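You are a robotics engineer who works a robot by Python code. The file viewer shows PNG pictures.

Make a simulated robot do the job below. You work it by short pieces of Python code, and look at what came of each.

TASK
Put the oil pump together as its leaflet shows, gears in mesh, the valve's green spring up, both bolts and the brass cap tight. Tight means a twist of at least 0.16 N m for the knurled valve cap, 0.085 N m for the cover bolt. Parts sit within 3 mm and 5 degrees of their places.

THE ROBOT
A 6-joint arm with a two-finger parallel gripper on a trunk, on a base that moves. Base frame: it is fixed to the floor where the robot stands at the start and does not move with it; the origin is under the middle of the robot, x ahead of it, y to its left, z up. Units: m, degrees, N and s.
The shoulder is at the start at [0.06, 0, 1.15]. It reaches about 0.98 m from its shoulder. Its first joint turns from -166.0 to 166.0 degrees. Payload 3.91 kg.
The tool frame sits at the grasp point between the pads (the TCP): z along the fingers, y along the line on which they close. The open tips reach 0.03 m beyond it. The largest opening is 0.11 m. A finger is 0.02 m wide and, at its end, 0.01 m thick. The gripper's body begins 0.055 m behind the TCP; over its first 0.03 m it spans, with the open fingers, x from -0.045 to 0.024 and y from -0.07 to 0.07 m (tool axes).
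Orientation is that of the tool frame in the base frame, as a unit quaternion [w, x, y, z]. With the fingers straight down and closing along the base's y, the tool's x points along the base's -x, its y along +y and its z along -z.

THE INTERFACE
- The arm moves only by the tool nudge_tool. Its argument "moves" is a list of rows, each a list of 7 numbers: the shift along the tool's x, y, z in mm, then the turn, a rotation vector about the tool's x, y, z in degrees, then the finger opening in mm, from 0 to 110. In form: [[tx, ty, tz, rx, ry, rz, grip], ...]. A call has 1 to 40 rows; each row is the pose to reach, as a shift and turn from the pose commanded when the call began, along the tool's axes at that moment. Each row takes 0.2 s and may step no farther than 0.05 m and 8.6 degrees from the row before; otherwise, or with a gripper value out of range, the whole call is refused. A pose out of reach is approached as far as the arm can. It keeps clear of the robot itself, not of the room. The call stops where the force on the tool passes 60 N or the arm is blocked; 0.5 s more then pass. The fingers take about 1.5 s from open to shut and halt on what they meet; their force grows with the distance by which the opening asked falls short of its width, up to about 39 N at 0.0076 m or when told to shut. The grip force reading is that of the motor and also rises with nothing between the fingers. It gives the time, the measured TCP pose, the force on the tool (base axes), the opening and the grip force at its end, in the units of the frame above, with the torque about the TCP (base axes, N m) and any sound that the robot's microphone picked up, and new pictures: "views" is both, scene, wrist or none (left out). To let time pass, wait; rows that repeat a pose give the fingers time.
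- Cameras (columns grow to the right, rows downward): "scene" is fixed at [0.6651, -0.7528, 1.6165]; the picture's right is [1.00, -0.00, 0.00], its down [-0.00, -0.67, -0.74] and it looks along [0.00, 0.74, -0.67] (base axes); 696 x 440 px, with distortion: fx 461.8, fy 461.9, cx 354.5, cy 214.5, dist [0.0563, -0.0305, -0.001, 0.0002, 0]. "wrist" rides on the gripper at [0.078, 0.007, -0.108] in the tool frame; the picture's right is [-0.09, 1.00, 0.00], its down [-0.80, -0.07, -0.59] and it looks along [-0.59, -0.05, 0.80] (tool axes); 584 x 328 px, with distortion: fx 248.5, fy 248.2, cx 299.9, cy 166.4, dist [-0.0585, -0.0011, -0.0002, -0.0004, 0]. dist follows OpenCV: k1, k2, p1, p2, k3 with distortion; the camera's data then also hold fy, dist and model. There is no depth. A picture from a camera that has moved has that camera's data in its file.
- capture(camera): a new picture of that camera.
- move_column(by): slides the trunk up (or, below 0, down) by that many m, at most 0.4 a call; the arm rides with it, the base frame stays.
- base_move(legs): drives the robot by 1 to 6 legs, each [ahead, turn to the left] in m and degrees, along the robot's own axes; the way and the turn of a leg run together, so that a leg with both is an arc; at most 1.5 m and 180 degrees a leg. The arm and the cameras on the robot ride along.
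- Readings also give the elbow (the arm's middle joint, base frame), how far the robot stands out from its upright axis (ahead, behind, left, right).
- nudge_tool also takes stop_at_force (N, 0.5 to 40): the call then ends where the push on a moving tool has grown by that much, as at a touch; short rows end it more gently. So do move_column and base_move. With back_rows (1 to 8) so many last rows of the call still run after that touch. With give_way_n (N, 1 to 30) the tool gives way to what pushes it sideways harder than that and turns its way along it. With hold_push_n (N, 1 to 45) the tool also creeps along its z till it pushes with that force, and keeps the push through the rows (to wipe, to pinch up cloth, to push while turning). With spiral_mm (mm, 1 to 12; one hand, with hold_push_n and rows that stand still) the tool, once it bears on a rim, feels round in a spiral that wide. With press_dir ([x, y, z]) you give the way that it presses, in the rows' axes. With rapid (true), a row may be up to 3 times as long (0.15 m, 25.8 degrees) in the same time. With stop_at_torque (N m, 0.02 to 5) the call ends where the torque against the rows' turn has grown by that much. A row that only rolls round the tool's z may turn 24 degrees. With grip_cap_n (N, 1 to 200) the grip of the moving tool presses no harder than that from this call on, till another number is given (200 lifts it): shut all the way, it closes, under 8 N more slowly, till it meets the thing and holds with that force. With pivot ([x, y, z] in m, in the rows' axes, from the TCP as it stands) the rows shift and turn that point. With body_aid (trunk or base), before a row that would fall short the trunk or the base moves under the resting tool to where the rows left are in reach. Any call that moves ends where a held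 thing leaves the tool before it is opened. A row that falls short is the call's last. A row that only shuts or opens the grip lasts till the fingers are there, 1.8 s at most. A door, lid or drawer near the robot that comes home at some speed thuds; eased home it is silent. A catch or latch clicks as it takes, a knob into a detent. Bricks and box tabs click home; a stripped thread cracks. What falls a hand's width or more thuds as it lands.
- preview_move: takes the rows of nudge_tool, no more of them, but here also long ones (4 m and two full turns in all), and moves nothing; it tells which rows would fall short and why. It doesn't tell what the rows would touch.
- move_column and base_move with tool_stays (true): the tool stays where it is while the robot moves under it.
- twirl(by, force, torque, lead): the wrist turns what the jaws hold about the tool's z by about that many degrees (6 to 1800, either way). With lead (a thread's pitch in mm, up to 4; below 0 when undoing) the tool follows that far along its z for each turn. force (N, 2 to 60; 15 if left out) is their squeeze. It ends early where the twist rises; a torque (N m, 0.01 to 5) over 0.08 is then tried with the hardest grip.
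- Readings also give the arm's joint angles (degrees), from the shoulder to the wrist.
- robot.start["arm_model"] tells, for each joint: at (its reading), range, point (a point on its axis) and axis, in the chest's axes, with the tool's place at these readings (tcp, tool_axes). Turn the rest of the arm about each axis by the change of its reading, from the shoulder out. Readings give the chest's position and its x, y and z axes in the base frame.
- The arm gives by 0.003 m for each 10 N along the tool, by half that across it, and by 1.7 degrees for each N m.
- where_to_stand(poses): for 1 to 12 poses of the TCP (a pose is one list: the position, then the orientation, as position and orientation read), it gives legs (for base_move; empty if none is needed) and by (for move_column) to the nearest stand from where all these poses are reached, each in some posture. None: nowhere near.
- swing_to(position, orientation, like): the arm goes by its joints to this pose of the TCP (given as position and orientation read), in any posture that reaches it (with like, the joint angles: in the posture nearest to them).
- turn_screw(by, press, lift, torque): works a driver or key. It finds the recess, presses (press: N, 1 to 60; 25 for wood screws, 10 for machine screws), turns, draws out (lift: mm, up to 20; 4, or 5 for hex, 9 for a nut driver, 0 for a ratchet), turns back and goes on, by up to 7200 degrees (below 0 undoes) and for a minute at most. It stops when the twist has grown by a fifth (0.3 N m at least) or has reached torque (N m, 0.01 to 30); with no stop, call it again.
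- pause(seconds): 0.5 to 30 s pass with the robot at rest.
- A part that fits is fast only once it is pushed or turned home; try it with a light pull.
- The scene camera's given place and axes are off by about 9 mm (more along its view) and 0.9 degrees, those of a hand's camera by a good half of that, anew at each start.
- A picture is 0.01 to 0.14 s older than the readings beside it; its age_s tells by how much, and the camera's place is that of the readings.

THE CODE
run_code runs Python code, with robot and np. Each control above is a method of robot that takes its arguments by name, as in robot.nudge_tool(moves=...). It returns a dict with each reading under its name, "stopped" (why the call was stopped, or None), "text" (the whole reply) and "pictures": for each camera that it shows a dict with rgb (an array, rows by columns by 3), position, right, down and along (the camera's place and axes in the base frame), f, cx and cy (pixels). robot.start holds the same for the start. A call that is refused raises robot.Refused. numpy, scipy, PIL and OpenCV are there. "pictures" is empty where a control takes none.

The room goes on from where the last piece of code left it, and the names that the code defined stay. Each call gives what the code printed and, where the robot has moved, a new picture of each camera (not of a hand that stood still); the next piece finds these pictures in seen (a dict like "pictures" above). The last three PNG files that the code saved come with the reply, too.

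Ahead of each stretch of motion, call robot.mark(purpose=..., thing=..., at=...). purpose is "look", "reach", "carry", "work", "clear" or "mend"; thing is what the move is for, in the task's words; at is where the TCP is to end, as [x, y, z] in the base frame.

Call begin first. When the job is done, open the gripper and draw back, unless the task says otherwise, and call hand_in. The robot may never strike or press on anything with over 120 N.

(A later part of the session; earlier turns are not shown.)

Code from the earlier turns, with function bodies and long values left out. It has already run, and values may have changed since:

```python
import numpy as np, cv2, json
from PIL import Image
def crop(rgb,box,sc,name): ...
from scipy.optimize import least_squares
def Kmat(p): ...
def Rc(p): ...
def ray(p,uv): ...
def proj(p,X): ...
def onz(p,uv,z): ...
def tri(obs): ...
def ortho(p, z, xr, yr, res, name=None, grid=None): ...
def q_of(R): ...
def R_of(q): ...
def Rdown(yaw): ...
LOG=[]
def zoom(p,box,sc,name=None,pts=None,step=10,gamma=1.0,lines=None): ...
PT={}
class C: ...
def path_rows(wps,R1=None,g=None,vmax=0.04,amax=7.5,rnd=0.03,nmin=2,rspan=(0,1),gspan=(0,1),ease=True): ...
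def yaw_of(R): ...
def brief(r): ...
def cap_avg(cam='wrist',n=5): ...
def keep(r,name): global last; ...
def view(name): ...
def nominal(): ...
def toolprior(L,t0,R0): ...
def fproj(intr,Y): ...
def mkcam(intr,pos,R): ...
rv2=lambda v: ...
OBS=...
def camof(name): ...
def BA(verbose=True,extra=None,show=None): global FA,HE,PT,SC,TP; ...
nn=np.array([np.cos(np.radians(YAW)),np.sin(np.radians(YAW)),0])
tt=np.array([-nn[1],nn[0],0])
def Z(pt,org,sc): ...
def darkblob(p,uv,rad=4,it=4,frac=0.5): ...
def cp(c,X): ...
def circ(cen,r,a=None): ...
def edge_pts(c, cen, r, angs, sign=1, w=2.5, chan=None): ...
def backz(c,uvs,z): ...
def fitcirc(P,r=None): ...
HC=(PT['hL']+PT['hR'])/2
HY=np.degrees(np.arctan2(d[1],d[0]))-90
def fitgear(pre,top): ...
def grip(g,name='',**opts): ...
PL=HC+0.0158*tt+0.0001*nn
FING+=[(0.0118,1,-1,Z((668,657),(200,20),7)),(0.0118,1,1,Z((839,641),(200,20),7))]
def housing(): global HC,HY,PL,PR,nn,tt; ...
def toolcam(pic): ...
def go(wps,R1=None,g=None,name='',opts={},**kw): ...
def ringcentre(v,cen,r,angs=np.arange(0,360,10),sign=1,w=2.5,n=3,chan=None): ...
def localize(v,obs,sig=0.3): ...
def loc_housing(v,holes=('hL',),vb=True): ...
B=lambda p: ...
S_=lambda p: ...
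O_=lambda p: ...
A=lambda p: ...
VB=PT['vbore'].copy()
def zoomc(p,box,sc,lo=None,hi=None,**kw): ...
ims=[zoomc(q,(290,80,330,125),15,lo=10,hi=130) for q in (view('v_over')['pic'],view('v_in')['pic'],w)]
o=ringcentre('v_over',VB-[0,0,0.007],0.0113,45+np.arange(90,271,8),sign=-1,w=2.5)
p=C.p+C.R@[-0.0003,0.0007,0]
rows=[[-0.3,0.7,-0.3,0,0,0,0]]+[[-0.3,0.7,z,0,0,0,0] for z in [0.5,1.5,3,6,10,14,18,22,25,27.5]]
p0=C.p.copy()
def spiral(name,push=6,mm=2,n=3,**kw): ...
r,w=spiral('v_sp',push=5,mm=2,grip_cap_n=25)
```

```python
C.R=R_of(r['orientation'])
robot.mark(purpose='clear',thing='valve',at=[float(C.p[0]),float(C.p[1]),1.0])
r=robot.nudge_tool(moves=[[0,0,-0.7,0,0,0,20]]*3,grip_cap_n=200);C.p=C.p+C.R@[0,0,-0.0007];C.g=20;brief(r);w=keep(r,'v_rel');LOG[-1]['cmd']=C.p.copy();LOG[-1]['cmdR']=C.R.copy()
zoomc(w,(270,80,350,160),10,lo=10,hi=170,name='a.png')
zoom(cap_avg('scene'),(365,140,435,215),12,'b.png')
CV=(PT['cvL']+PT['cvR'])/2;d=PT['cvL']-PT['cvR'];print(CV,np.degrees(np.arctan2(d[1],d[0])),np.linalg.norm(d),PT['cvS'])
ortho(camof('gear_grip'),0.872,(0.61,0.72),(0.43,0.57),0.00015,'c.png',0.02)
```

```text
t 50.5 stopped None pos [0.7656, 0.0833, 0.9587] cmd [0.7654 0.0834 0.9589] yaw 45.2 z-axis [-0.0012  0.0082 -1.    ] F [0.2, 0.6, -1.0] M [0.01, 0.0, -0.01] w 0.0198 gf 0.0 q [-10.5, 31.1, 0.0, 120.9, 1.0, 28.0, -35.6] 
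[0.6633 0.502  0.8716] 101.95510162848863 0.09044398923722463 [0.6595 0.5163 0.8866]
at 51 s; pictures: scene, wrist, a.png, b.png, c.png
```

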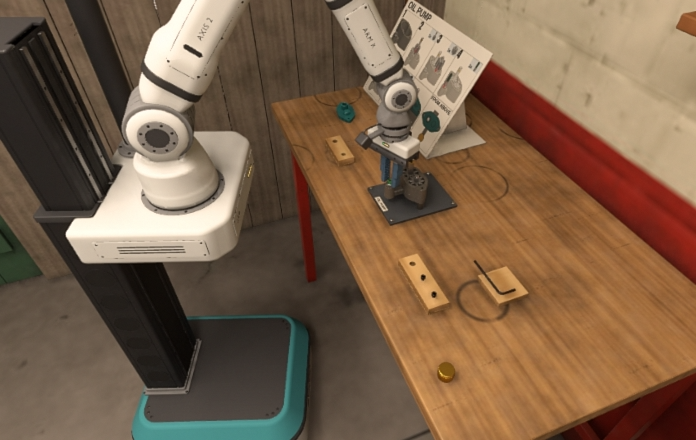

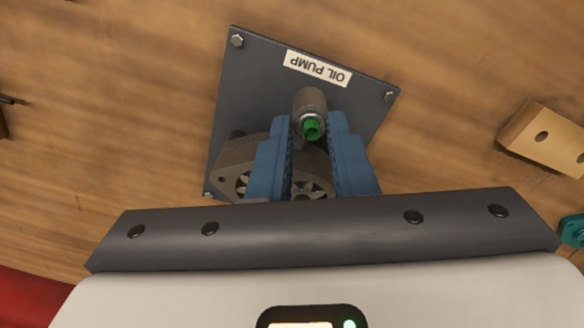

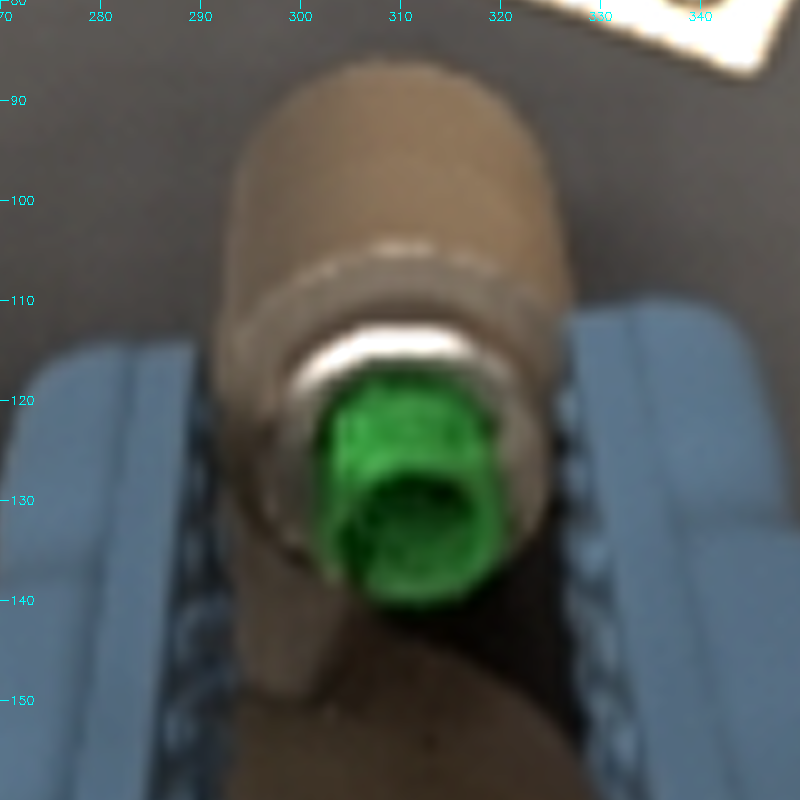

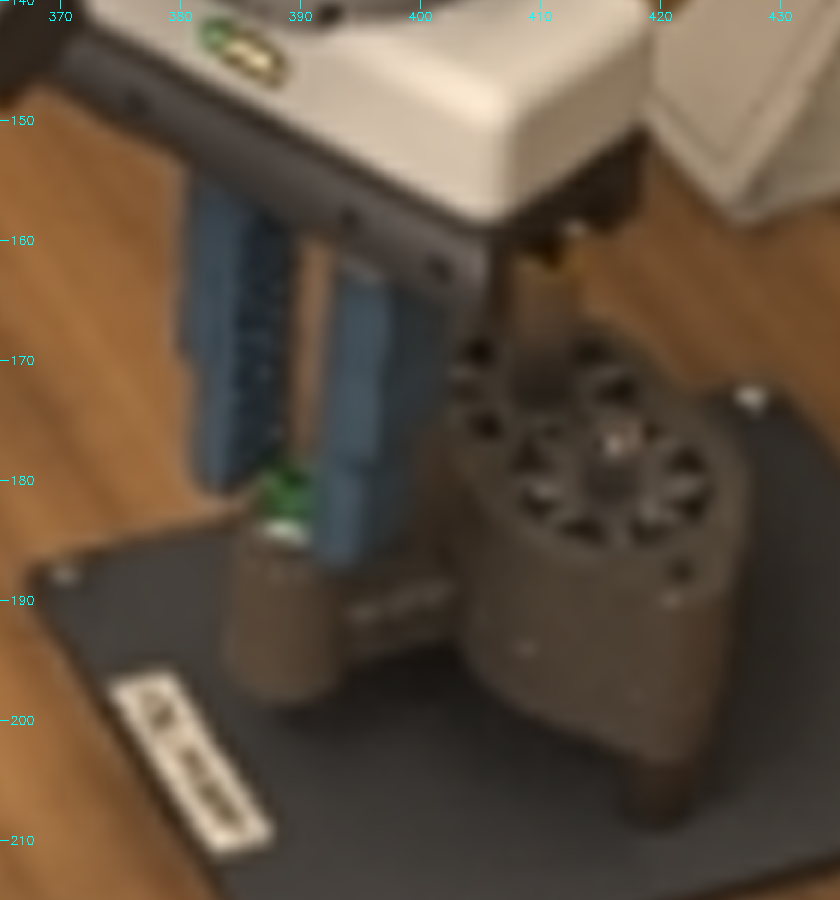

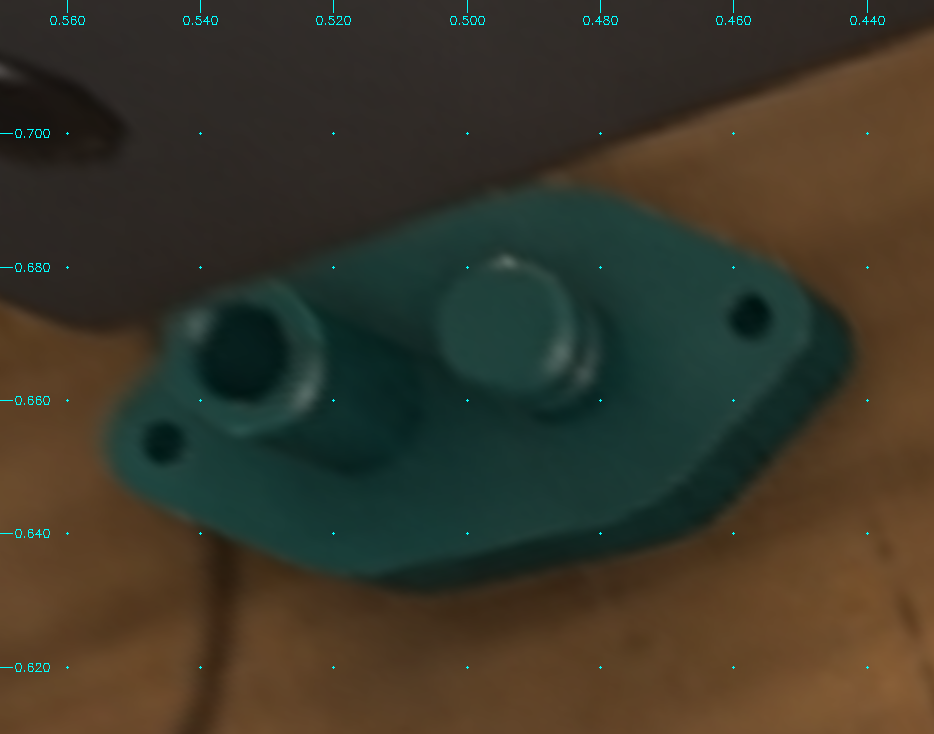

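```python
robot.mark(purpose='reach',thing='cover',at=[float(CV[0]),float(CV[1]),0.892])
p0=C.p.copy()
rows,_,_,_=path_rows([np.r_[p0[:2],1.02],np.r_[CV[:2],1.0],np.r_[CV[:2],0.925]],Rdown(102),g=72,rnd=[0.04,0.06],rspan=(0.12,0.85),gspan=(0.15,0.7))
print(robot.preview_move(moves=rows)['text'])
r,w=go([np.r_[p0[:2],1.02],np.r_[CV[:2],1.0],np.r_[CV[:2],0.925]],Rdown(102),g=72,name='cv_lo',rnd=[0.04,0.06],rspan=(0.12,0.85),gspan=(0.15,0.7))
c=camof('cv_lo')
zoom(w,(220,30,400,200),6,'a.png',pts=cp(c,[PT[k] for k in ['cvL','cvR','cvS']]),gamma=0.7)
```

```text
every row is in reach
t 54.4 stopped None pos [0.6616, 0.5019, 0.9233] cmd [0.6633 0.502  0.925 ] yaw 102.3 z-axis [ 0.0006 -0.0056 -1.    ] F [-0.3, -0.3, -0.4] M [0.0, 0.01, -0.03] w 0.0725 gf 0.1 q [-56.4, 49.6, 0.0, 88.8, -0.3, 41.7, -45.7]
at 54 s; pictures: scene, wrist, a.png
```

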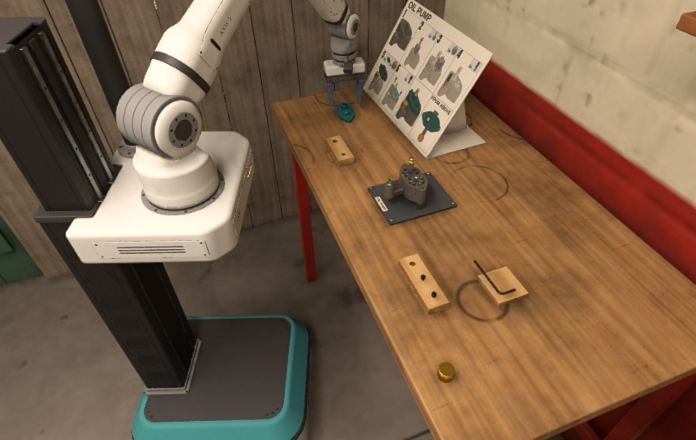

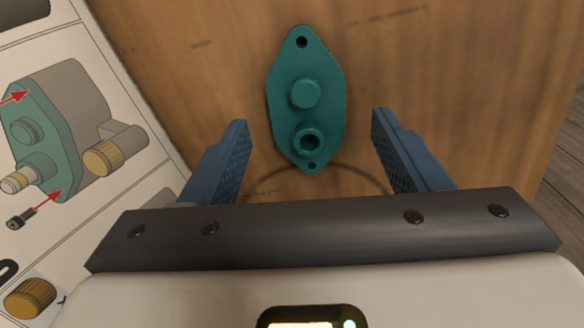

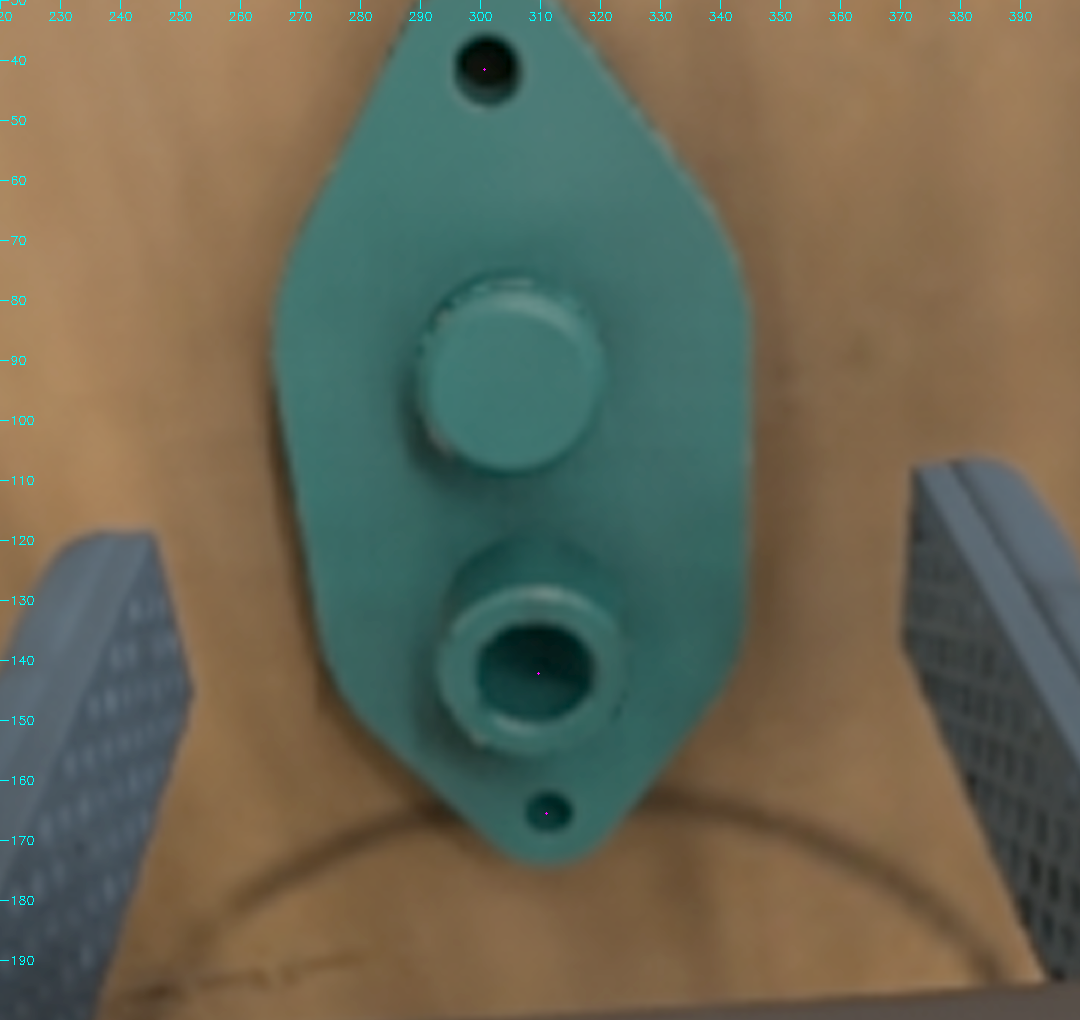

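```python
v='cv_lo'
for k,uv,r_ in [('cvR',(301.3,41.7),0.0033),('cvL',(311.5,165.3),0.0033),('cvS',(309.2,142),0.0065)]:
    o=ringcentre(v,onz(camof(v),uv,PT[k][2]),r_,w=1.5,chan=[0,0.6,0.4]);print(k,o);OBS[k][v]=o[0]
FING+=[(0.072,1,-1,Z((153,533),(220,30),6)),(0.072,-1,-1,Z((194,690),(220,30),6)),(0.072,1,1,Z((912,468),(220,30),6)),(0.072,-1,1,Z((900,645),(220,30),6))]
BA(show=['hL','hR','vbore','cvL','cvR','cvS','k1b']);housing()
c=camof(v);CV=(PT['cvL']+PT['cvR'])/2;d=PT['cvL']-PT['cvR'];CY=np.degrees(np.arctan2(d[1],d[0]));print(CV,CY,np.linalg.norm(d))
print('tp-cmd',c['tp']-C.p,c['tR'][:,2],yaw_of(c['tR']),'cover in tool',c['tR'].T@(CV-c['tp']))
for q in [(273,350),(322,640),(752,340),(748,620),(550,868)]: print(c['tR'].T@(onz(c,Z(q,(220,30),6),CV[2])-CV))
print('boss',ringcentre(v,PT['cvS'],0.0105,102+np.arange(-100,101,10),sign=0,w=2))
```

```text
cvR ((np.float64(301.164656388216), np.float64(41.81263318741239)), array([0.6724, 0.4579, 0.8718]), np.float64(0.0032636931663768288), np.float64(5.9423886410022324e-05))
cvL ((np.float64(311.4023882278635), np.float64(165.33195172682574)), array([0.6536, 0.546 , 0.8714]), np.float64(0.0031971883003914393), np.float64(6.586264712851386e-05))
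cvS ((np.float64(309.0508599772073), np.float64(142.19912917155887)), array([0.6599, 0.5163, 0.8866]), np.float64(0.0066192171412568414), np.float64(0.0001715124658889982))
cost 82.72393559926883 HE dt [-6.7018 -3.5795  2.3163] +- [0.3394 0.2143 1.9124] dr [-0.0716 -0.9855 -0.0473] +- [0.0978 0.0729 0.0569] HE t [ 0.0707  0.0031 -0.1064]
scene [ -0.0654   3.2801 -11.5487] [-0.6971  0.901   0.3386] finger [0.0096 0.0288 0.0024]
base [ 0.07 -0.02 -0.14] [-0.02 -0.01 -0.02]
cv_lo [ 0.08 -0.04  0.09] [ 0.    0.   -0.01]
gear_grip [-0.22 -0.23 -0.09] [-0.02 -0.    0.01]
gear_hi [ 0.19  0.4  -0.36] [-0.05 -0.04 -0.03]
gear_in [ 0.1   0.29 -0.02] [-0.    0.01  0.03]
gear_in2 [ 0.48 -0.08  0.47] [0.02 0.   0.  ]
gear_lo [-0.33  0.08  0.26] [-0.06 -0.    0.06]
gear_over [-0.36  0.28 -0.26] [-0.02  0.    0.03]
id_in [ 0.29 -0.76  0.3 ] [-0.    0.01  0.  ]
id_lo [0.57 0.18 0.16] [ 0.02 -0.02 -0.  ]
id_over [-0.45  0.21 -0.32] [ 0.02  0.06 -0.03]
id_over2 [-0.25  0.06  0.12] [0.   0.01 0.  ]
start [-0.6  -0.14 -0.67] [ 0.07  0.01 -0.07]
v_lo [-0.05 -0.51 -0.09] [ 0.07 -0.02 -0.04]
vbore [0.7655 0.0839 0.929 ] [0.3 0.2 2. ]
hL [0.8058 0.1468 0.93  ] [0.3 0.2 2. ]
hR [0.8369 0.0628 0.93  ] [0.4 0.3 2. ]
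cvS [0.6597 0.517  0.8854] [0.4 0.9 2.2]
cvR [0.6726 0.4579 0.8715] [0.4 0.5 2.1]
cvL [0.6537 0.5459 0.8714] [0.4 0.9 2.2]
k1b [ 0.7713 -0.1085  0.8617] [0.5 1.2 2.3]
{('FR', 'scene'): [0.6, -0.4], ('BR', 'gear_hi'): [0.3, 0.6], ('cvS', 'start'): [-0.5, -0.9], ('it0', 'gear_grip'): [-0.0, 0.6], ('it2', 'gear_lo'): [0.1, 0.6], ('f', 0.072, -1, 1): [-0.1, -1.0]}
housing [0.8214 0.1048 0.93  ] 20.321621573790082 0.08954384977505137
[0.6631 0.5019 0.8714] 102.10683891432787 0.09006627562380094
tp-cmd [-0.0012 -0.0008 -0.0012] [ 0.0012 -0.0041 -1.    ] 102.33804033052925 cover in tool [-0.0007 -0.0011  0.0523]
[ 0.0194 -0.0255  0.0001]
[-0.0167 -0.0258 -0.0001]
[0.0158 0.0261 0.0001]
[-0.0185  0.0258 -0.0001]
[-0.0545 -0.0006 -0.0002]
boss ((np.float64(308.6327089784983), np.float64(142.75618975780395)), array([0.66  , 0.5174, 0.8854]), np.float64(0.010492358265088), np.float64(0.000302655328987183))
at 54 s; pictures: none, as the robot has not moved
```

```python
p=np.r_[CV[:2]+[0.0006,0.0004],0.8927]
r,w=go([np.r_[p[:2],0.915],p],g=62,name='cv_at',vmax=0.012,opts=dict(stop_at_force=5))
r,w2=grip(0,'cv_grip')
a=zoom(w,(220,20,400,210),5,gamma=0.7);b=zoom(w2,(220,20,400,210),5,gamma=0.7)
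Image.fromarray(np.hstack([a,b])).save('a.png')
```

```text
t 56.5 stopped None pos [0.6629, 0.5021, 0.8912] cmd [0.6637 0.5023 0.8927] yaw 102.3 z-axis [-0.0006 -0.0072 -1.    ] F [-0.1, -0.6, 0.1] M [-0.01, -0.01, 0.04] w 0.0622 gf 0.0 q [-56.4, 53.0, 0.0, 88.0, -0.3, 39.2, -45.7] 
t 57.5 stopped None pos [0.6611, 0.5019, 0.8921] cmd [0.6637 0.5023 0.8927] yaw 102.3 z-axis [ 0.0006 -0.0056 -1.    ] F [-0.6, 0.7, 1.1] M [0.02, 0.05, 0.04] w 0.0516 gf 39.1 q [-56.3, 53.0, 0.0, 88.1, -0.3, 39.1, -45.8]
at 58 s; pictures: scene, wrist, a.png
```

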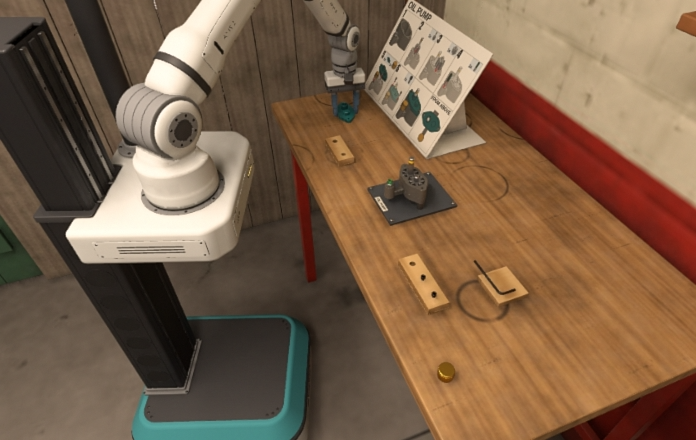

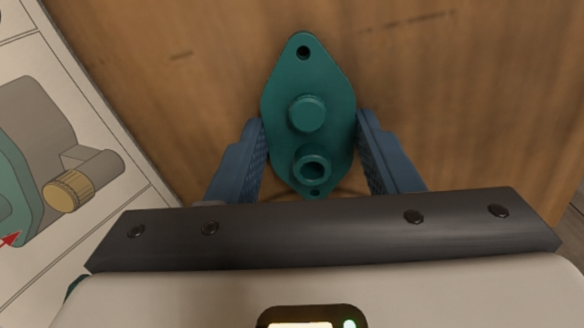

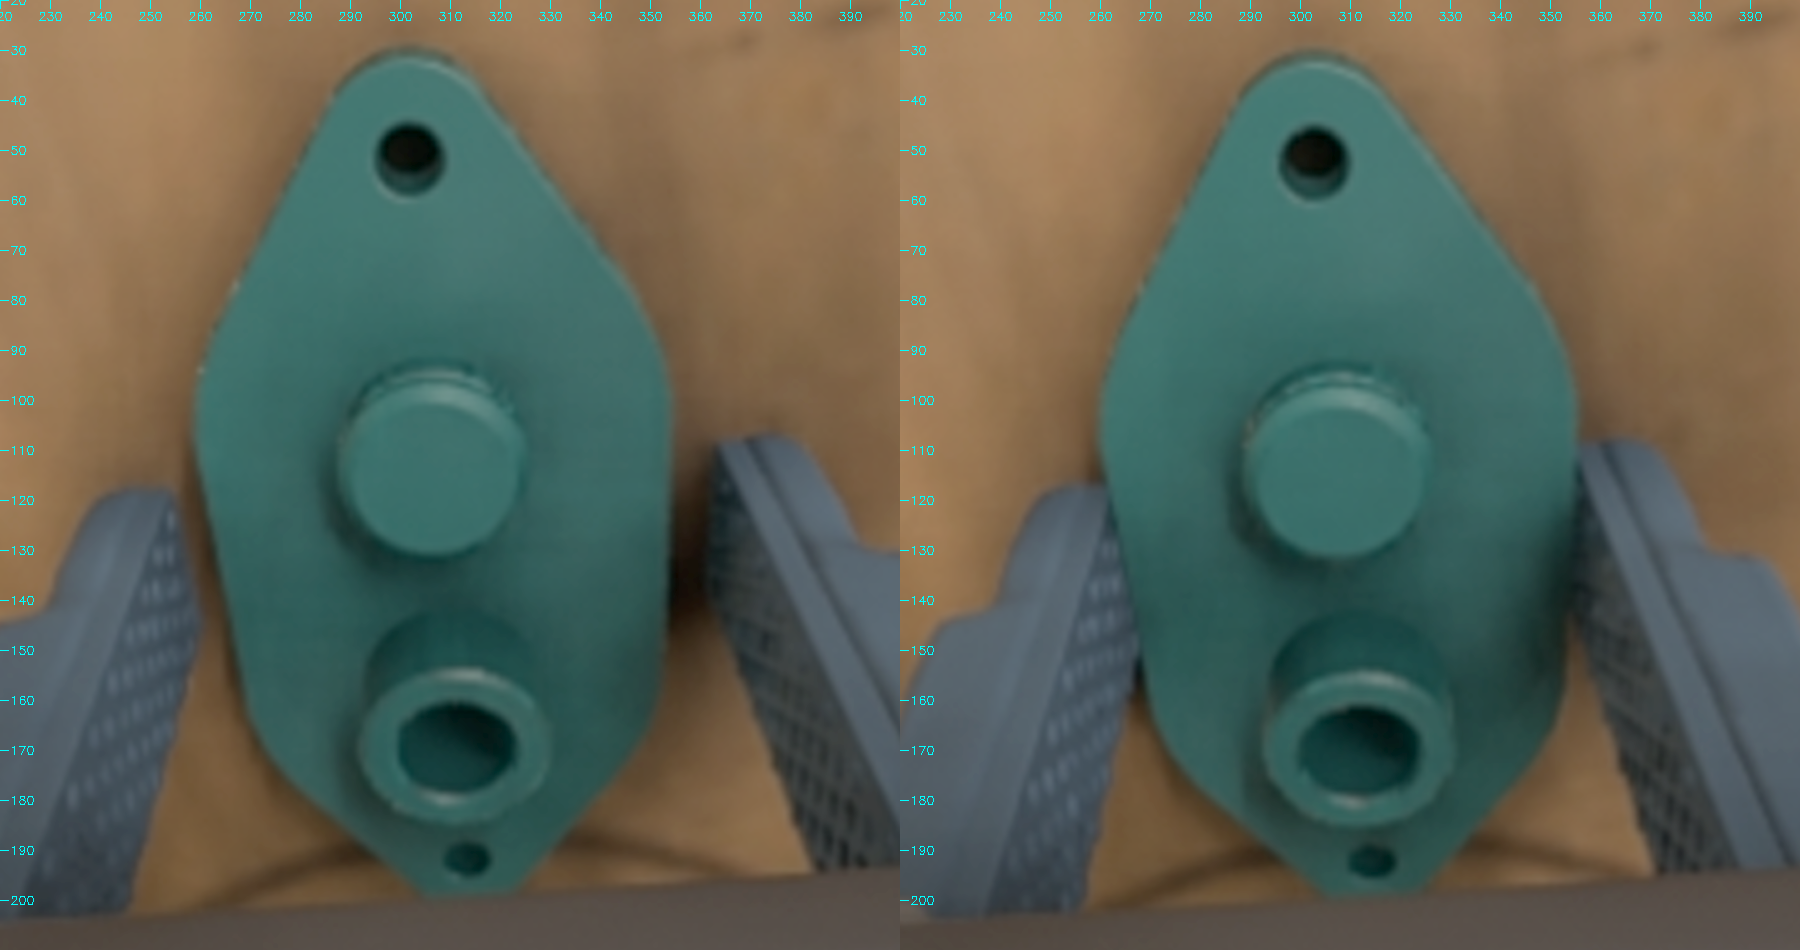

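```python
def cover_in_tool(pic,zt=0.0203):
    tc=toolcam(pic);out={}
    for k,uv,r_,dz in [('R',(302.7,52.6),0.0032,0),('L',(314.3,192.2),0.0032,0),('S',(311.8,170),0.0066,-0.014)]:
        cen=onz(tc,uv,zt+dz)
        for _ in range(3):
            x,e=fitcirc(backz(tc,edge_pts(tc,cen,r_,np.arange(0,360,10),1,1.5,[0,0.6,0.4]),cen[2]));cen=np.r_[x[:2],cen[2]]
        out[k]=cen
    return out
for zt in (0.0195,0.0205):
    o=cover_in_tool(w2,zt);print(o,np.linalg.norm(o['R']-o['L']))
CT=cover_in_tool(w2,0.0203);ctr=(CT['R']+CT['L'])/2;d=CT['R']-CT['L'];print(ctr,np.degrees(np.arctan2(d[1],d[0])))
Rp=Rdown(HY+90+np.degrees(np.arctan2(d[1],d[0])));tp=HC-Rp@ctr;print(tp,yaw_of(Rp),tp+Rp@CT['R'],PT['hR'])
robot.mark(purpose='carry',thing='cover',at=[float(tp[0]),float(tp[1]),0.96])
p0=C.p.copy()
r,w=go([np.r_[p0[:2],0.97],np.r_[0.76,0.26,1.04],np.r_[tp[:2],1.04],np.r_[tp[:2],1.011]],Rp,name='cv_over',rnd=[0.05,0.08,0.025],rspan=(0.15,0.8))
c=camof('cv_over')
zoom(w,(180,0,460,200),5,'a.png',gamma=0.7,pts=cp(c,[PT[k] for k in ['hR','FL','FR','BL','BR','vbore']]))
zoom(cap_avg('scene'),(365,125,445,215),10,'b.png')
```

```text
{'R': array([0.0448, 0.0003, 0.0195]), 'L': array([-0.0448,  0.0001,  0.0195]), 'S': array([-0.0151,  0.0001,  0.0055])} 0.08966729639585624
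{'R': array([0.0446, 0.0002, 0.0205]), 'L': array([-0.0458,  0.    ,  0.0205]), 'S': array([-0.0158,  0.    ,  0.0065])} 0.09037949830166261
[-0.0005  0.0001  0.0203] 0.12177690549916319
[0.8217 0.1044 0.9503] 110.44339847928924 [0.837  0.0625 0.93  ] [0.8369 0.0628 0.93  ]
t 61.2 stopped None pos [0.8208, 0.1048, 1.0109] cmd [0.8217 0.1044 1.011 ] yaw 110.8 z-axis [ 0.0049 -0.0034 -1.    ] F [0.6, -0.3, -2.6] M [-0.01, -0.02, -0.01] w 0.0516 gf 38.4 q [-12.1, 30.6, 0.0, 109.3, -0.3, 39.8, -98.3]
at 61 s; pictures: scene, wrist, a.png, b.png
```

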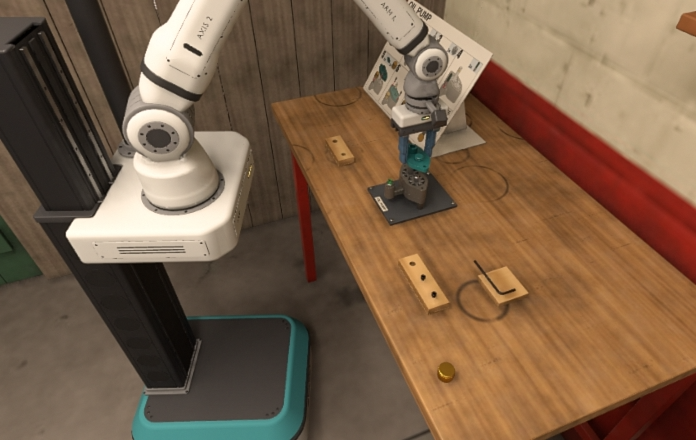

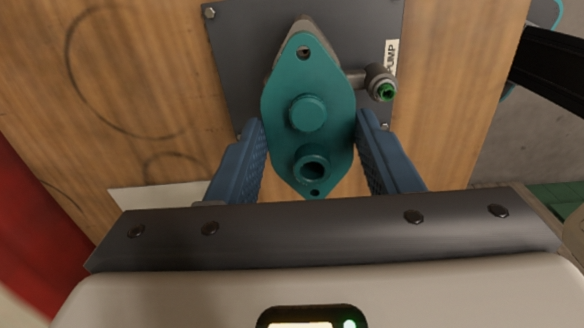

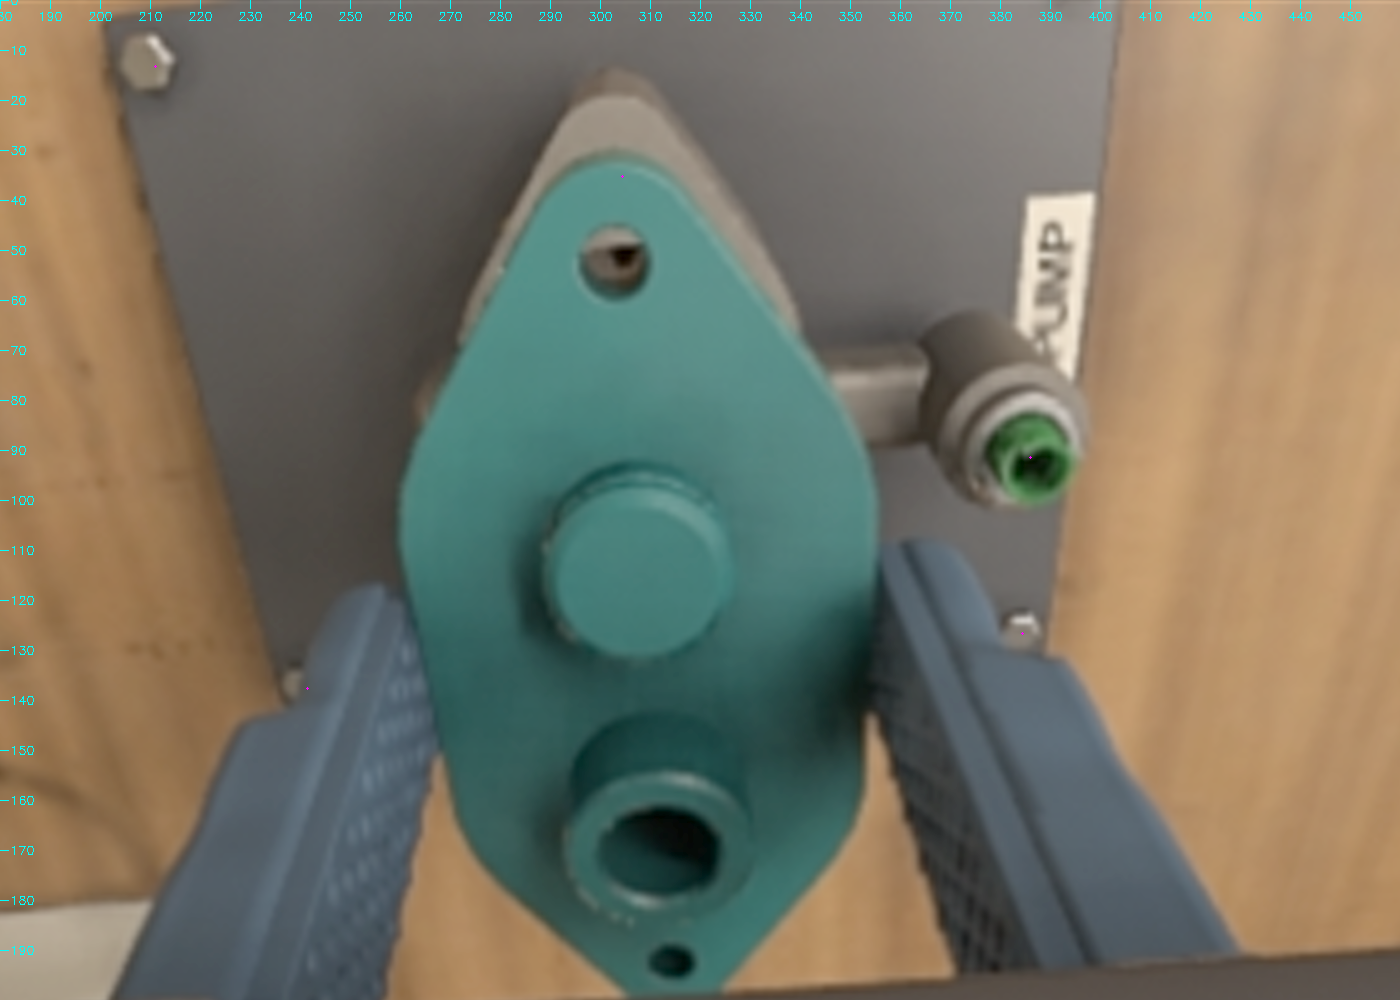

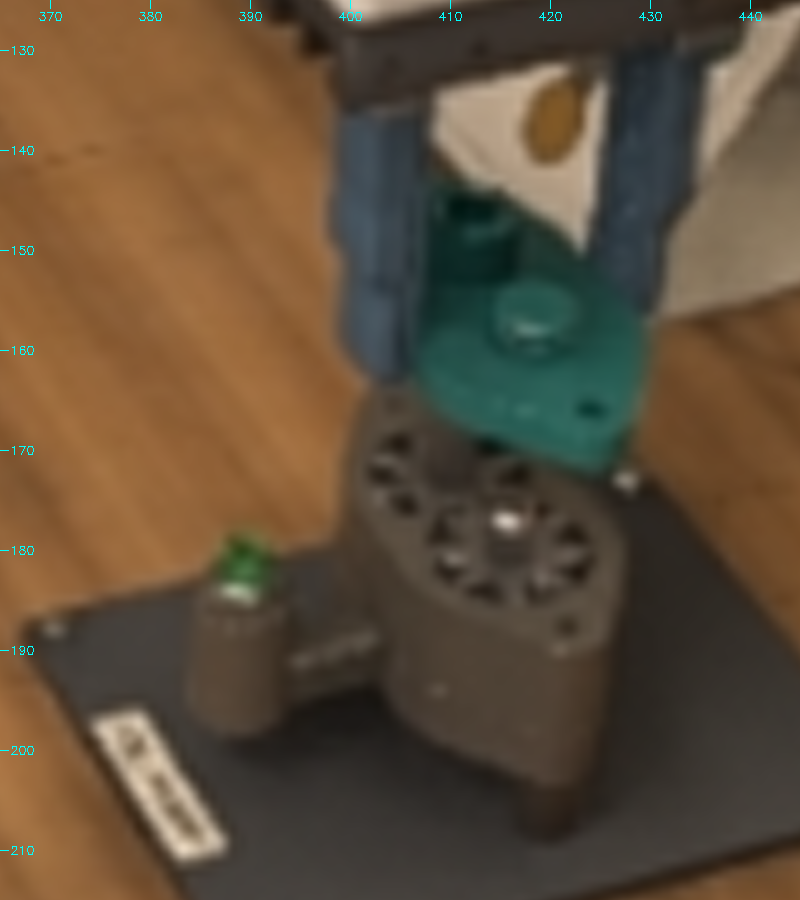

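```python
v='cv_over';w=view(v)['pic'];c=camof(v)
# radii of the housing's end arc and the valve's outer ring from earlier views
for vv in ['gear_over','gear_in2','id_in']:
    print(vv,'endL',ringcentre(vv,PT['hL'],0.009,HY+90+np.arange(-50,51,5),sign=-1,w=2)[1:])
for vv in ['gear_over','gear_in2']:
    print(vv,'endR',ringcentre(vv,PT['hR'],0.009,HY-90+np.arange(-50,51,5),sign=0,w=2)[1:])
for vv in ['id_over','id_in']:
    print(vv,'ring',ringcentre(vv,PT['vbore'],0.0085,np.arange(0,360,10),sign=-1,w=2)[1:])
a=zoom(w,(280,5,330,55),12,gamma=0.8);b=zoom(w,(360,60,410,110),12,gamma=0.8,pts=cp(c,circ(PT['vbore'],0.0085,np.arange(0,360,15))));d=zoom(w,(370,20,420,70),12,pts=cp(c,[PT['lab3'],PT['lab4']]))
e=zoom(w,(190,0,240,50),12,pts=cp(c,[PT['BR']]));f=zoom(w,(360,100,410,150),12,pts=cp(c,[PT['FL']]));g=zoom(w,(285,145,335,195),12,gamma=0.5)
Image.fromarray(np.vstack([np.hstack([a,b,d]),np.hstack([e,f,g])])).save('a.png')
```

```text
gear_over endL (array([0.8059, 0.1466, 0.93  ]), np.float64(0.009152620074657863), np.float64(3.796099005589313e-05))
gear_in2 endL (array([0.8061, 0.1462, 0.93  ]), np.float64(0.009477234363334653), np.float64(5.329736723658753e-05))
id_in endL (array([0.8059, 0.1471, 0.93  ]), np.float64(0.008786739942076084), np.float64(6.946555678862375e-05))
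gear_over endR (array([0.837 , 0.0646, 0.93  ]), np.float64(0.01067145730190761), np.float64(0.0001496608772472614))
gear_in2 endR (array([0.8368, 0.0639, 0.93  ]), np.float64(0.00959304732855528), np.float64(0.00014580982776402825))
id_over ring (array([0.7656, 0.0841, 0.929 ]), np.float64(0.008334088784899699), np.float64(7.596897951554691e-05))
id_in ring (array([0.7655, 0.0842, 0.929 ]), np.float64(0.008307669294925976), np.float64(6.282199586025473e-05))
at 61 s; pictures: a.png
```

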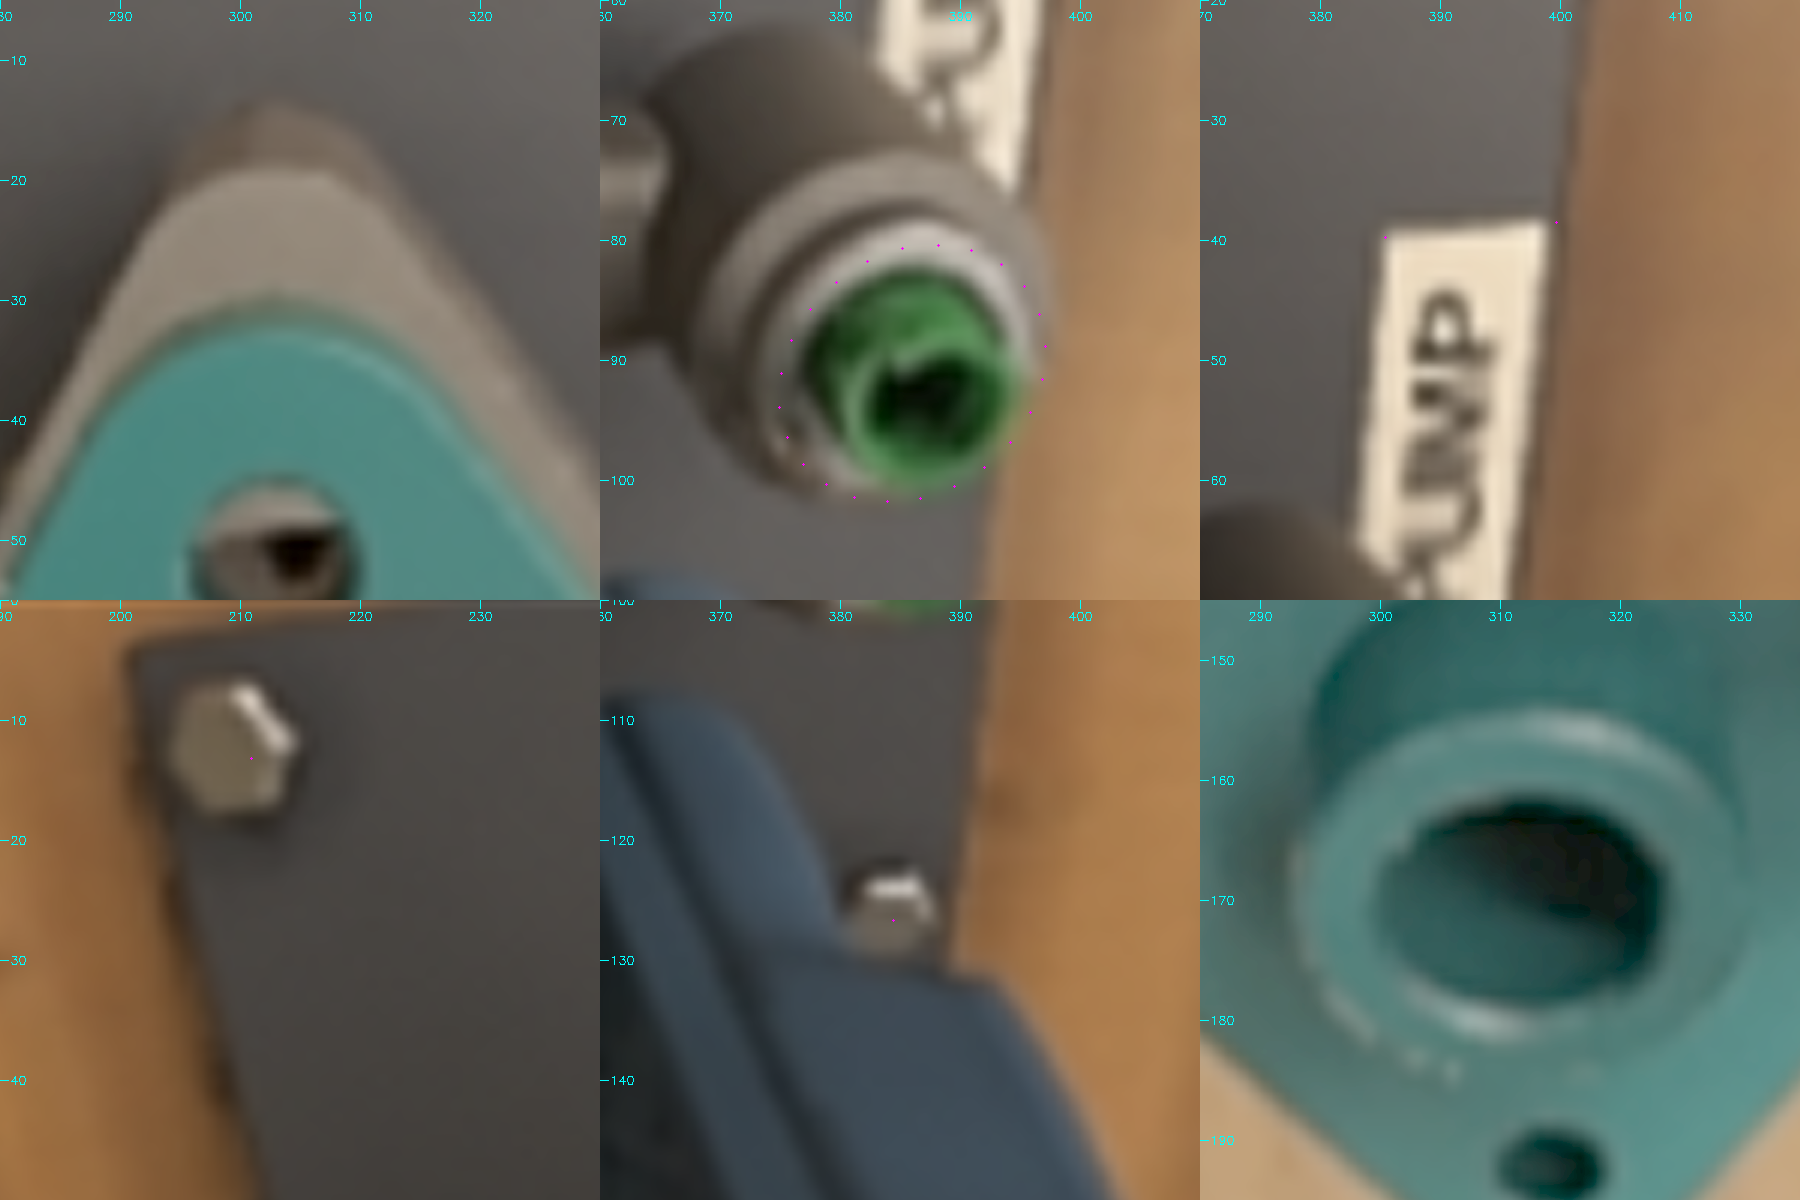

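```python
def ringfix(v,cen,r,angs,sign,w=2.5,n=3,chan=None):
    c=camof(v);cen=np.array(cen)
    for _ in range(n):
        P=backz(c,edge_pts(c,cen,r,angs,sign,w,chan),cen[2])
        s_=least_squares(lambda x:np.linalg.norm(P[:,:2]-x,axis=1)-r,cen[:2],loss='soft_l1',f_scale=0.0002,x_scale=0.001);cen=np.r_[s_.x,cen[2]]
    return tuple(cp(c,cen)),cen,np.std(s_.fun),len(P)
v='cv_over'
oR=ringfix(v,PT['hR']-0.0005*tt,0.0092,HY-90+np.arange(-55,56,5),-1,w=3);print(oR)
oV=ringfix(v,PT['vbore']-0.001*tt+0.0005*nn,0.0083,HY-90+np.arange(-40,121,8),-1,w=2.5);print(oV)
OBS['hR'][v]=oR[0];OBS['vbore'][v]=oV[0];OBS['lab3'][v]=(385.4,39.1);OBS['lab4'][v]=(398.9,38.3);OBS['FL'][v]=(384.2,126.4);OBS['BR'][v]=(209.0,12.5)
BA(show=['hL','hR','vbore','pL','pR','FL','BR','lab3','lab4']);housing()
c=camof(v);print('tp-cmd',c['tp']-C.p,c['tR'][:,2],yaw_of(c['tR']))
CT=cover_in_tool(w,0.0200);print(CT)
for k,P in (('R',PT['hR']),('L',PT['hL']),('S',PL)): print(k,(c['tp']+c['tR']@np.r_[CT[k][:2],0.030]-P))
```

```text
((np.float64(302.75549340190463), np.float64(34.029949481468606)), array([0.8381, 0.0624, 0.93  ]), np.float64(7.78489178470978e-05), 23)
((np.float64(384.08825907436375), np.float64(89.7165695503775)), array([0.7674, 0.0832, 0.929 ]), np.float64(0.0003005947443599694), 21)
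cost 89.8843815633555 HE dt [-6.9898 -3.5008  2.4956] +- [0.3137 0.1936 1.9169] dr [-0.0681 -0.9778 -0.0529] +- [0.089  0.0652 0.0548] HE t [ 0.0705  0.0031 -0.1062]
scene [ 1.1561  2.8107 -9.8994] [-0.7461  0.8393  0.409 ] finger [0.0095 0.0287 0.0022]
base [ 0.02 -0.02 -0.06] [-0.02 -0.01 -0.02]
cv_lo [ 0.23 -0.11  0.06] [ 0.01  0.   -0.01]
cv_over [-0.74  0.23  0.02] [-0.01 -0.01  0.04]
gear_grip [-0.28 -0.23 -0.09] [-0.02 -0.    0.01]
gear_hi [ 0.14  0.42 -0.35] [-0.04 -0.04 -0.03]
gear_in [ 0.22  0.17 -0.01] [0.   0.   0.02]
gear_in2 [ 0.61 -0.2   0.47] [ 0.02 -0.   -0.01]
gear_lo [-0.39  0.09  0.27] [-0.06  0.01  0.06]
gear_over [-0.24  0.16 -0.24] [-0.02 -0.    0.01]
id_in [ 0.42 -0.7   0.24] [-0.01  0.01  0.01]
id_lo [0.49 0.22 0.17] [ 0.02 -0.02 -0.01]
id_over [-0.33  0.26 -0.37] [ 0.01  0.06 -0.02]
id_over2 [-0.12  0.12  0.1 ] [-0.    0.01  0.  ]
start [-0.66 -0.1  -0.66] [ 0.07  0.01 -0.07]
v_lo [ 0.01 -0.57 -0.1 ] [ 0.07 -0.02 -0.04]
FL [0.7255 0.1349 0.8721] [0.4 0.3 2. ]
BR [0.9183 0.0742 0.8724] [0.6 0.3 2.1]
vbore [0.7658 0.0838 0.9284] [0.3 0.2 2. ]
hL [0.8062 0.1468 0.9297] [0.3 0.2 2. ]
hR [0.8373 0.0628 0.9297] [0.3 0.3 2. ]
lab3 [0.7627 0.0546 0.8701] [0.4 0.3 2. ]
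lab4 [0.7506 0.0502 0.8693] [0.4 0.3 2. ]
pL [0.8165 0.1197 0.9296] [0.4 0.3 2. ]
pR [0.8273 0.0902 0.9296] [0.4 0.2 2. ]
{('FR', 'scene'): [0.7, -0.4], ('BR', 'gear_hi'): [0.4, 0.7], ('cvS', 'start'): [-0.5, -0.9], ('it0', 'gear_grip'): [-0.0, 0.6], ('it2', 'gear_lo'): [0.1, 0.6], ('f', 0.072, -1, 1): [-0.1, -1.0]}
housing [0.8217 0.1048 0.9297] 20.317352229314977 0.08957644765854005
tp-cmd [-0.0004  0.     -0.0003] [ 0.0051 -0.0034 -1.    ] 110.63508106236266
{'R': array([0.0449, 0.0003, 0.02  ]), 'L': array([-0.0453,  0.    ,  0.02  ]), 'S': array([-0.0155,  0.0001,  0.006 ])}
R [-0.0004 -0.0006  0.0512]
L [-0.0008 -0.0001  0.0508]
S [-0.0004 -0.0008  0.0509]
at 61 s; pictures: none, as the robot has not moved
```

```python
p=C.p+[0.0005,0.0006,0]
r,w=go([p-[0,0,0.004],np.r_[p[:2],0.958]],Rdown(110.2),name='cv_in',vmax=0.005,ease=False,rspan=(0,0.1),opts=dict(stop_at_force=8))
c=camof('cv_in')
zoom(w,(220,0,440,200),6,'a.png',gamma=0.7,pts=cp(c,[PT[k] for k in ['hR','FL','FR','BL','BR','vbore']]))
```

```text
t 63.8 stopped None pos [0.8241, 0.1047, 0.9587] cmd [0.8222 0.105  0.958 ] yaw 110.2 z-axis [ 0.0021 -0.0039 -1.    ] F [-0.5, -0.6, 1.9] M [-0.26, 0.01, -0.02] w 0.0516 gf 39.2 q [-12.0, 36.3, 0.0, 109.7, -0.4, 34.0, -97.8]
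at 64 s; pictures: scene, wrist, a.png
```

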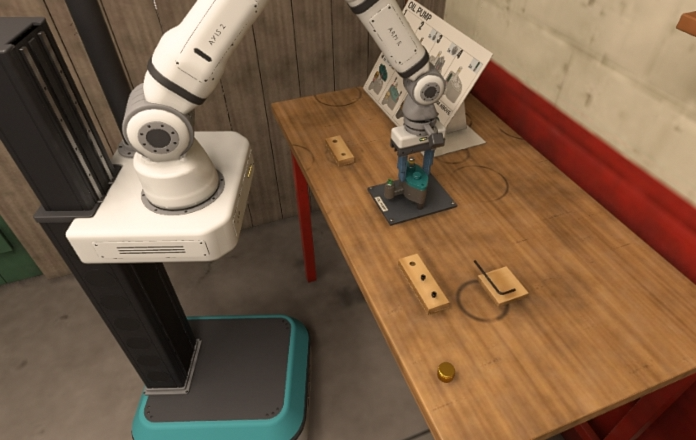

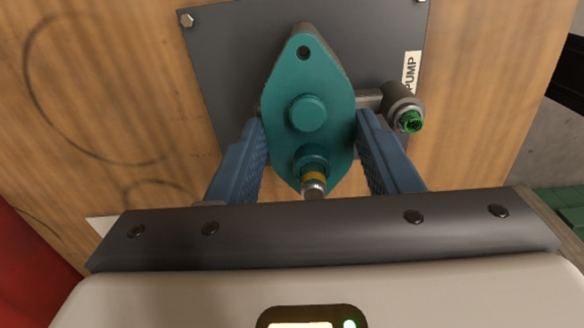

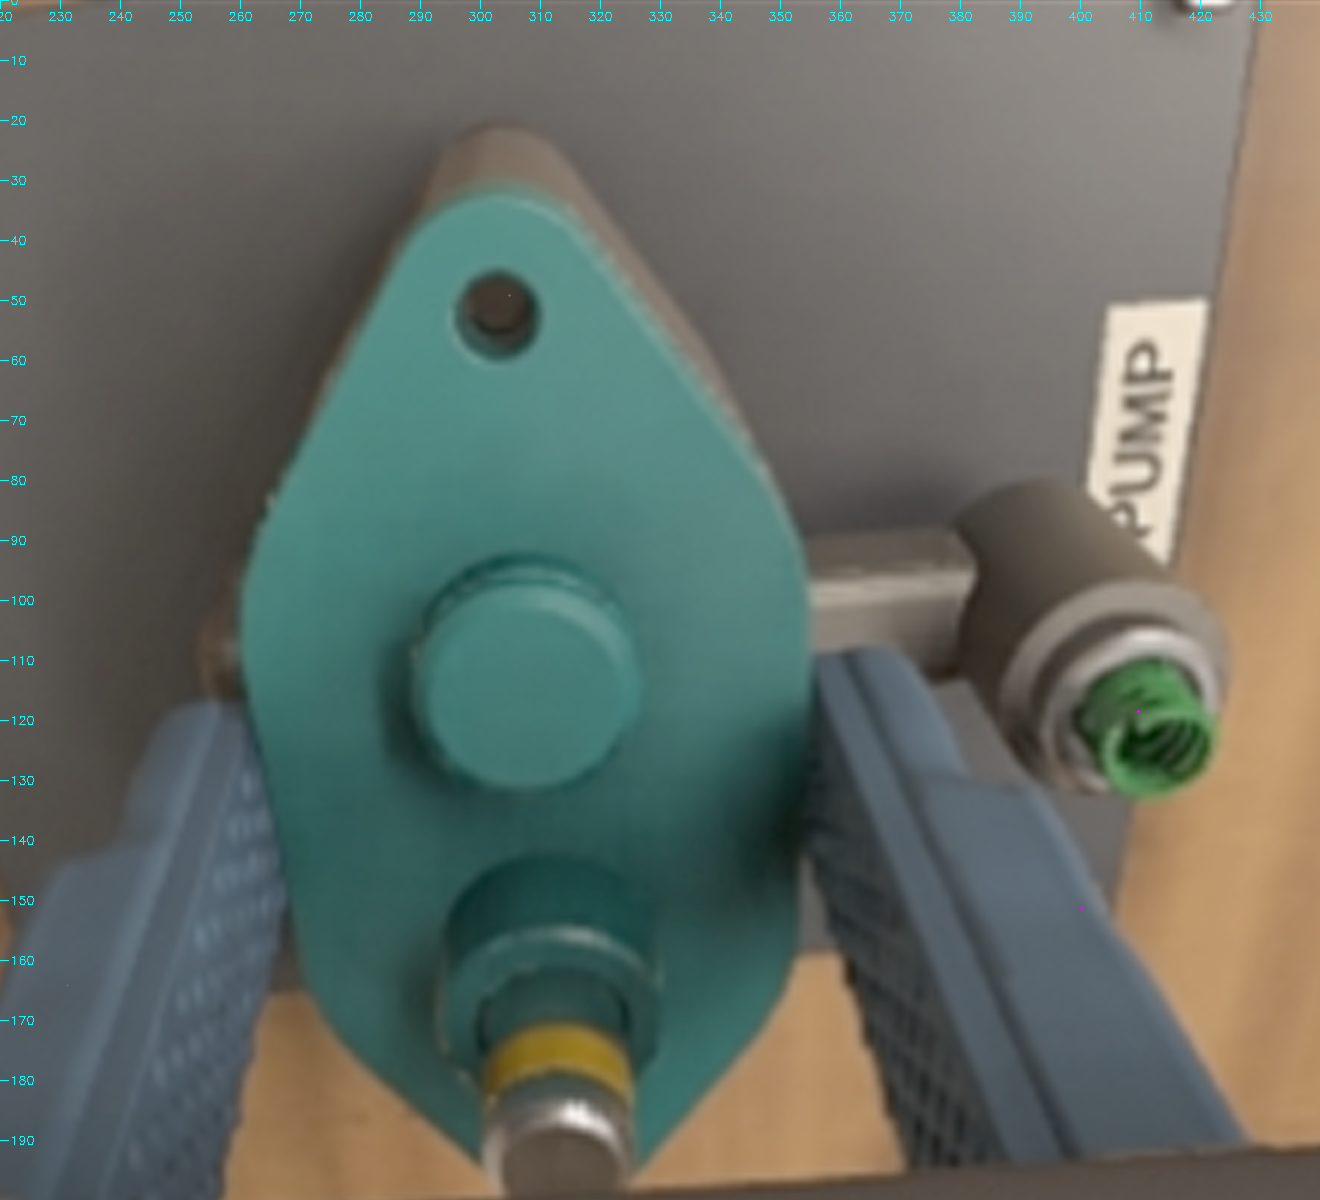

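```python
v='cv_in';w=cap_avg(n=14);view(v)['pic']['rgb']=w['rgb'];c=camof(v)
oV=ringfix(v,onz(c,(409.2,118),PT['vbore'][2]),0.0083,HY-90+np.arange(-40,121,8),-1,w=2);print(oV)
CT=cover_in_tool(w,0.0200);print(CT['R']);tc=toolcam(w)
a=zoomc(w,(288,37,318,67),24,lo=10,hi=120,step=5,pts=cp(tc,circ(CT['R']+[0,0,0.01],0.0025,np.arange(0,360,15))))
b=zoomc(w,(275,10,335,70),12,lo=30,hi=150,pts=cp(tc,circ(CT['R']+[0,0,0.01],0.0092,np.arange(0,360,15))))
Image.fromarray(np.hstack([a,b])).save('a.png')
zoom(cap_avg('scene',10),(375,145,445,215),12,'b.png')
```

```text
((np.float64(407.95528508110255), np.float64(118.03109049737957)), array([0.767 , 0.0839, 0.9284]), np.float64(0.00035060683667128217), 21)
Traceback (most recent call last):
  File "code50", line 4, in <module>
    CT=cover_in_tool(w,0.0200);print(CT['R']);tc=toolcam(w)
  File "code46", line 7, in cover_in_tool
    x,e=fitcirc(backz(tc,edge_pts(tc,cen,r_,np.arange(0,360,10),1,1.5,[0,0.6,0.4]),cen[2]));cen=np.r_[x[:2],cen[2]]
        ~~~~~~~^^^^^^^^^^^^^^^^^^^^^^^^^^^^^^^^^^^^^^^^^^^^^^^^^^^^^^^^^^^^^^^^^^^^^^^^^^^^
  File "code15", line 23, in fitcirc
    x0=np.r_[P[:,:2].mean(0),np.linalg.norm(P[:,:2]-P[:,:2].mean(0),axis=1).mean()]
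             ~^^^^^^
IndexError: too many indices for array: array is 1-dimensional, but 2 were indexed
at 64 s; pictures: none, as the robot has not moved
```

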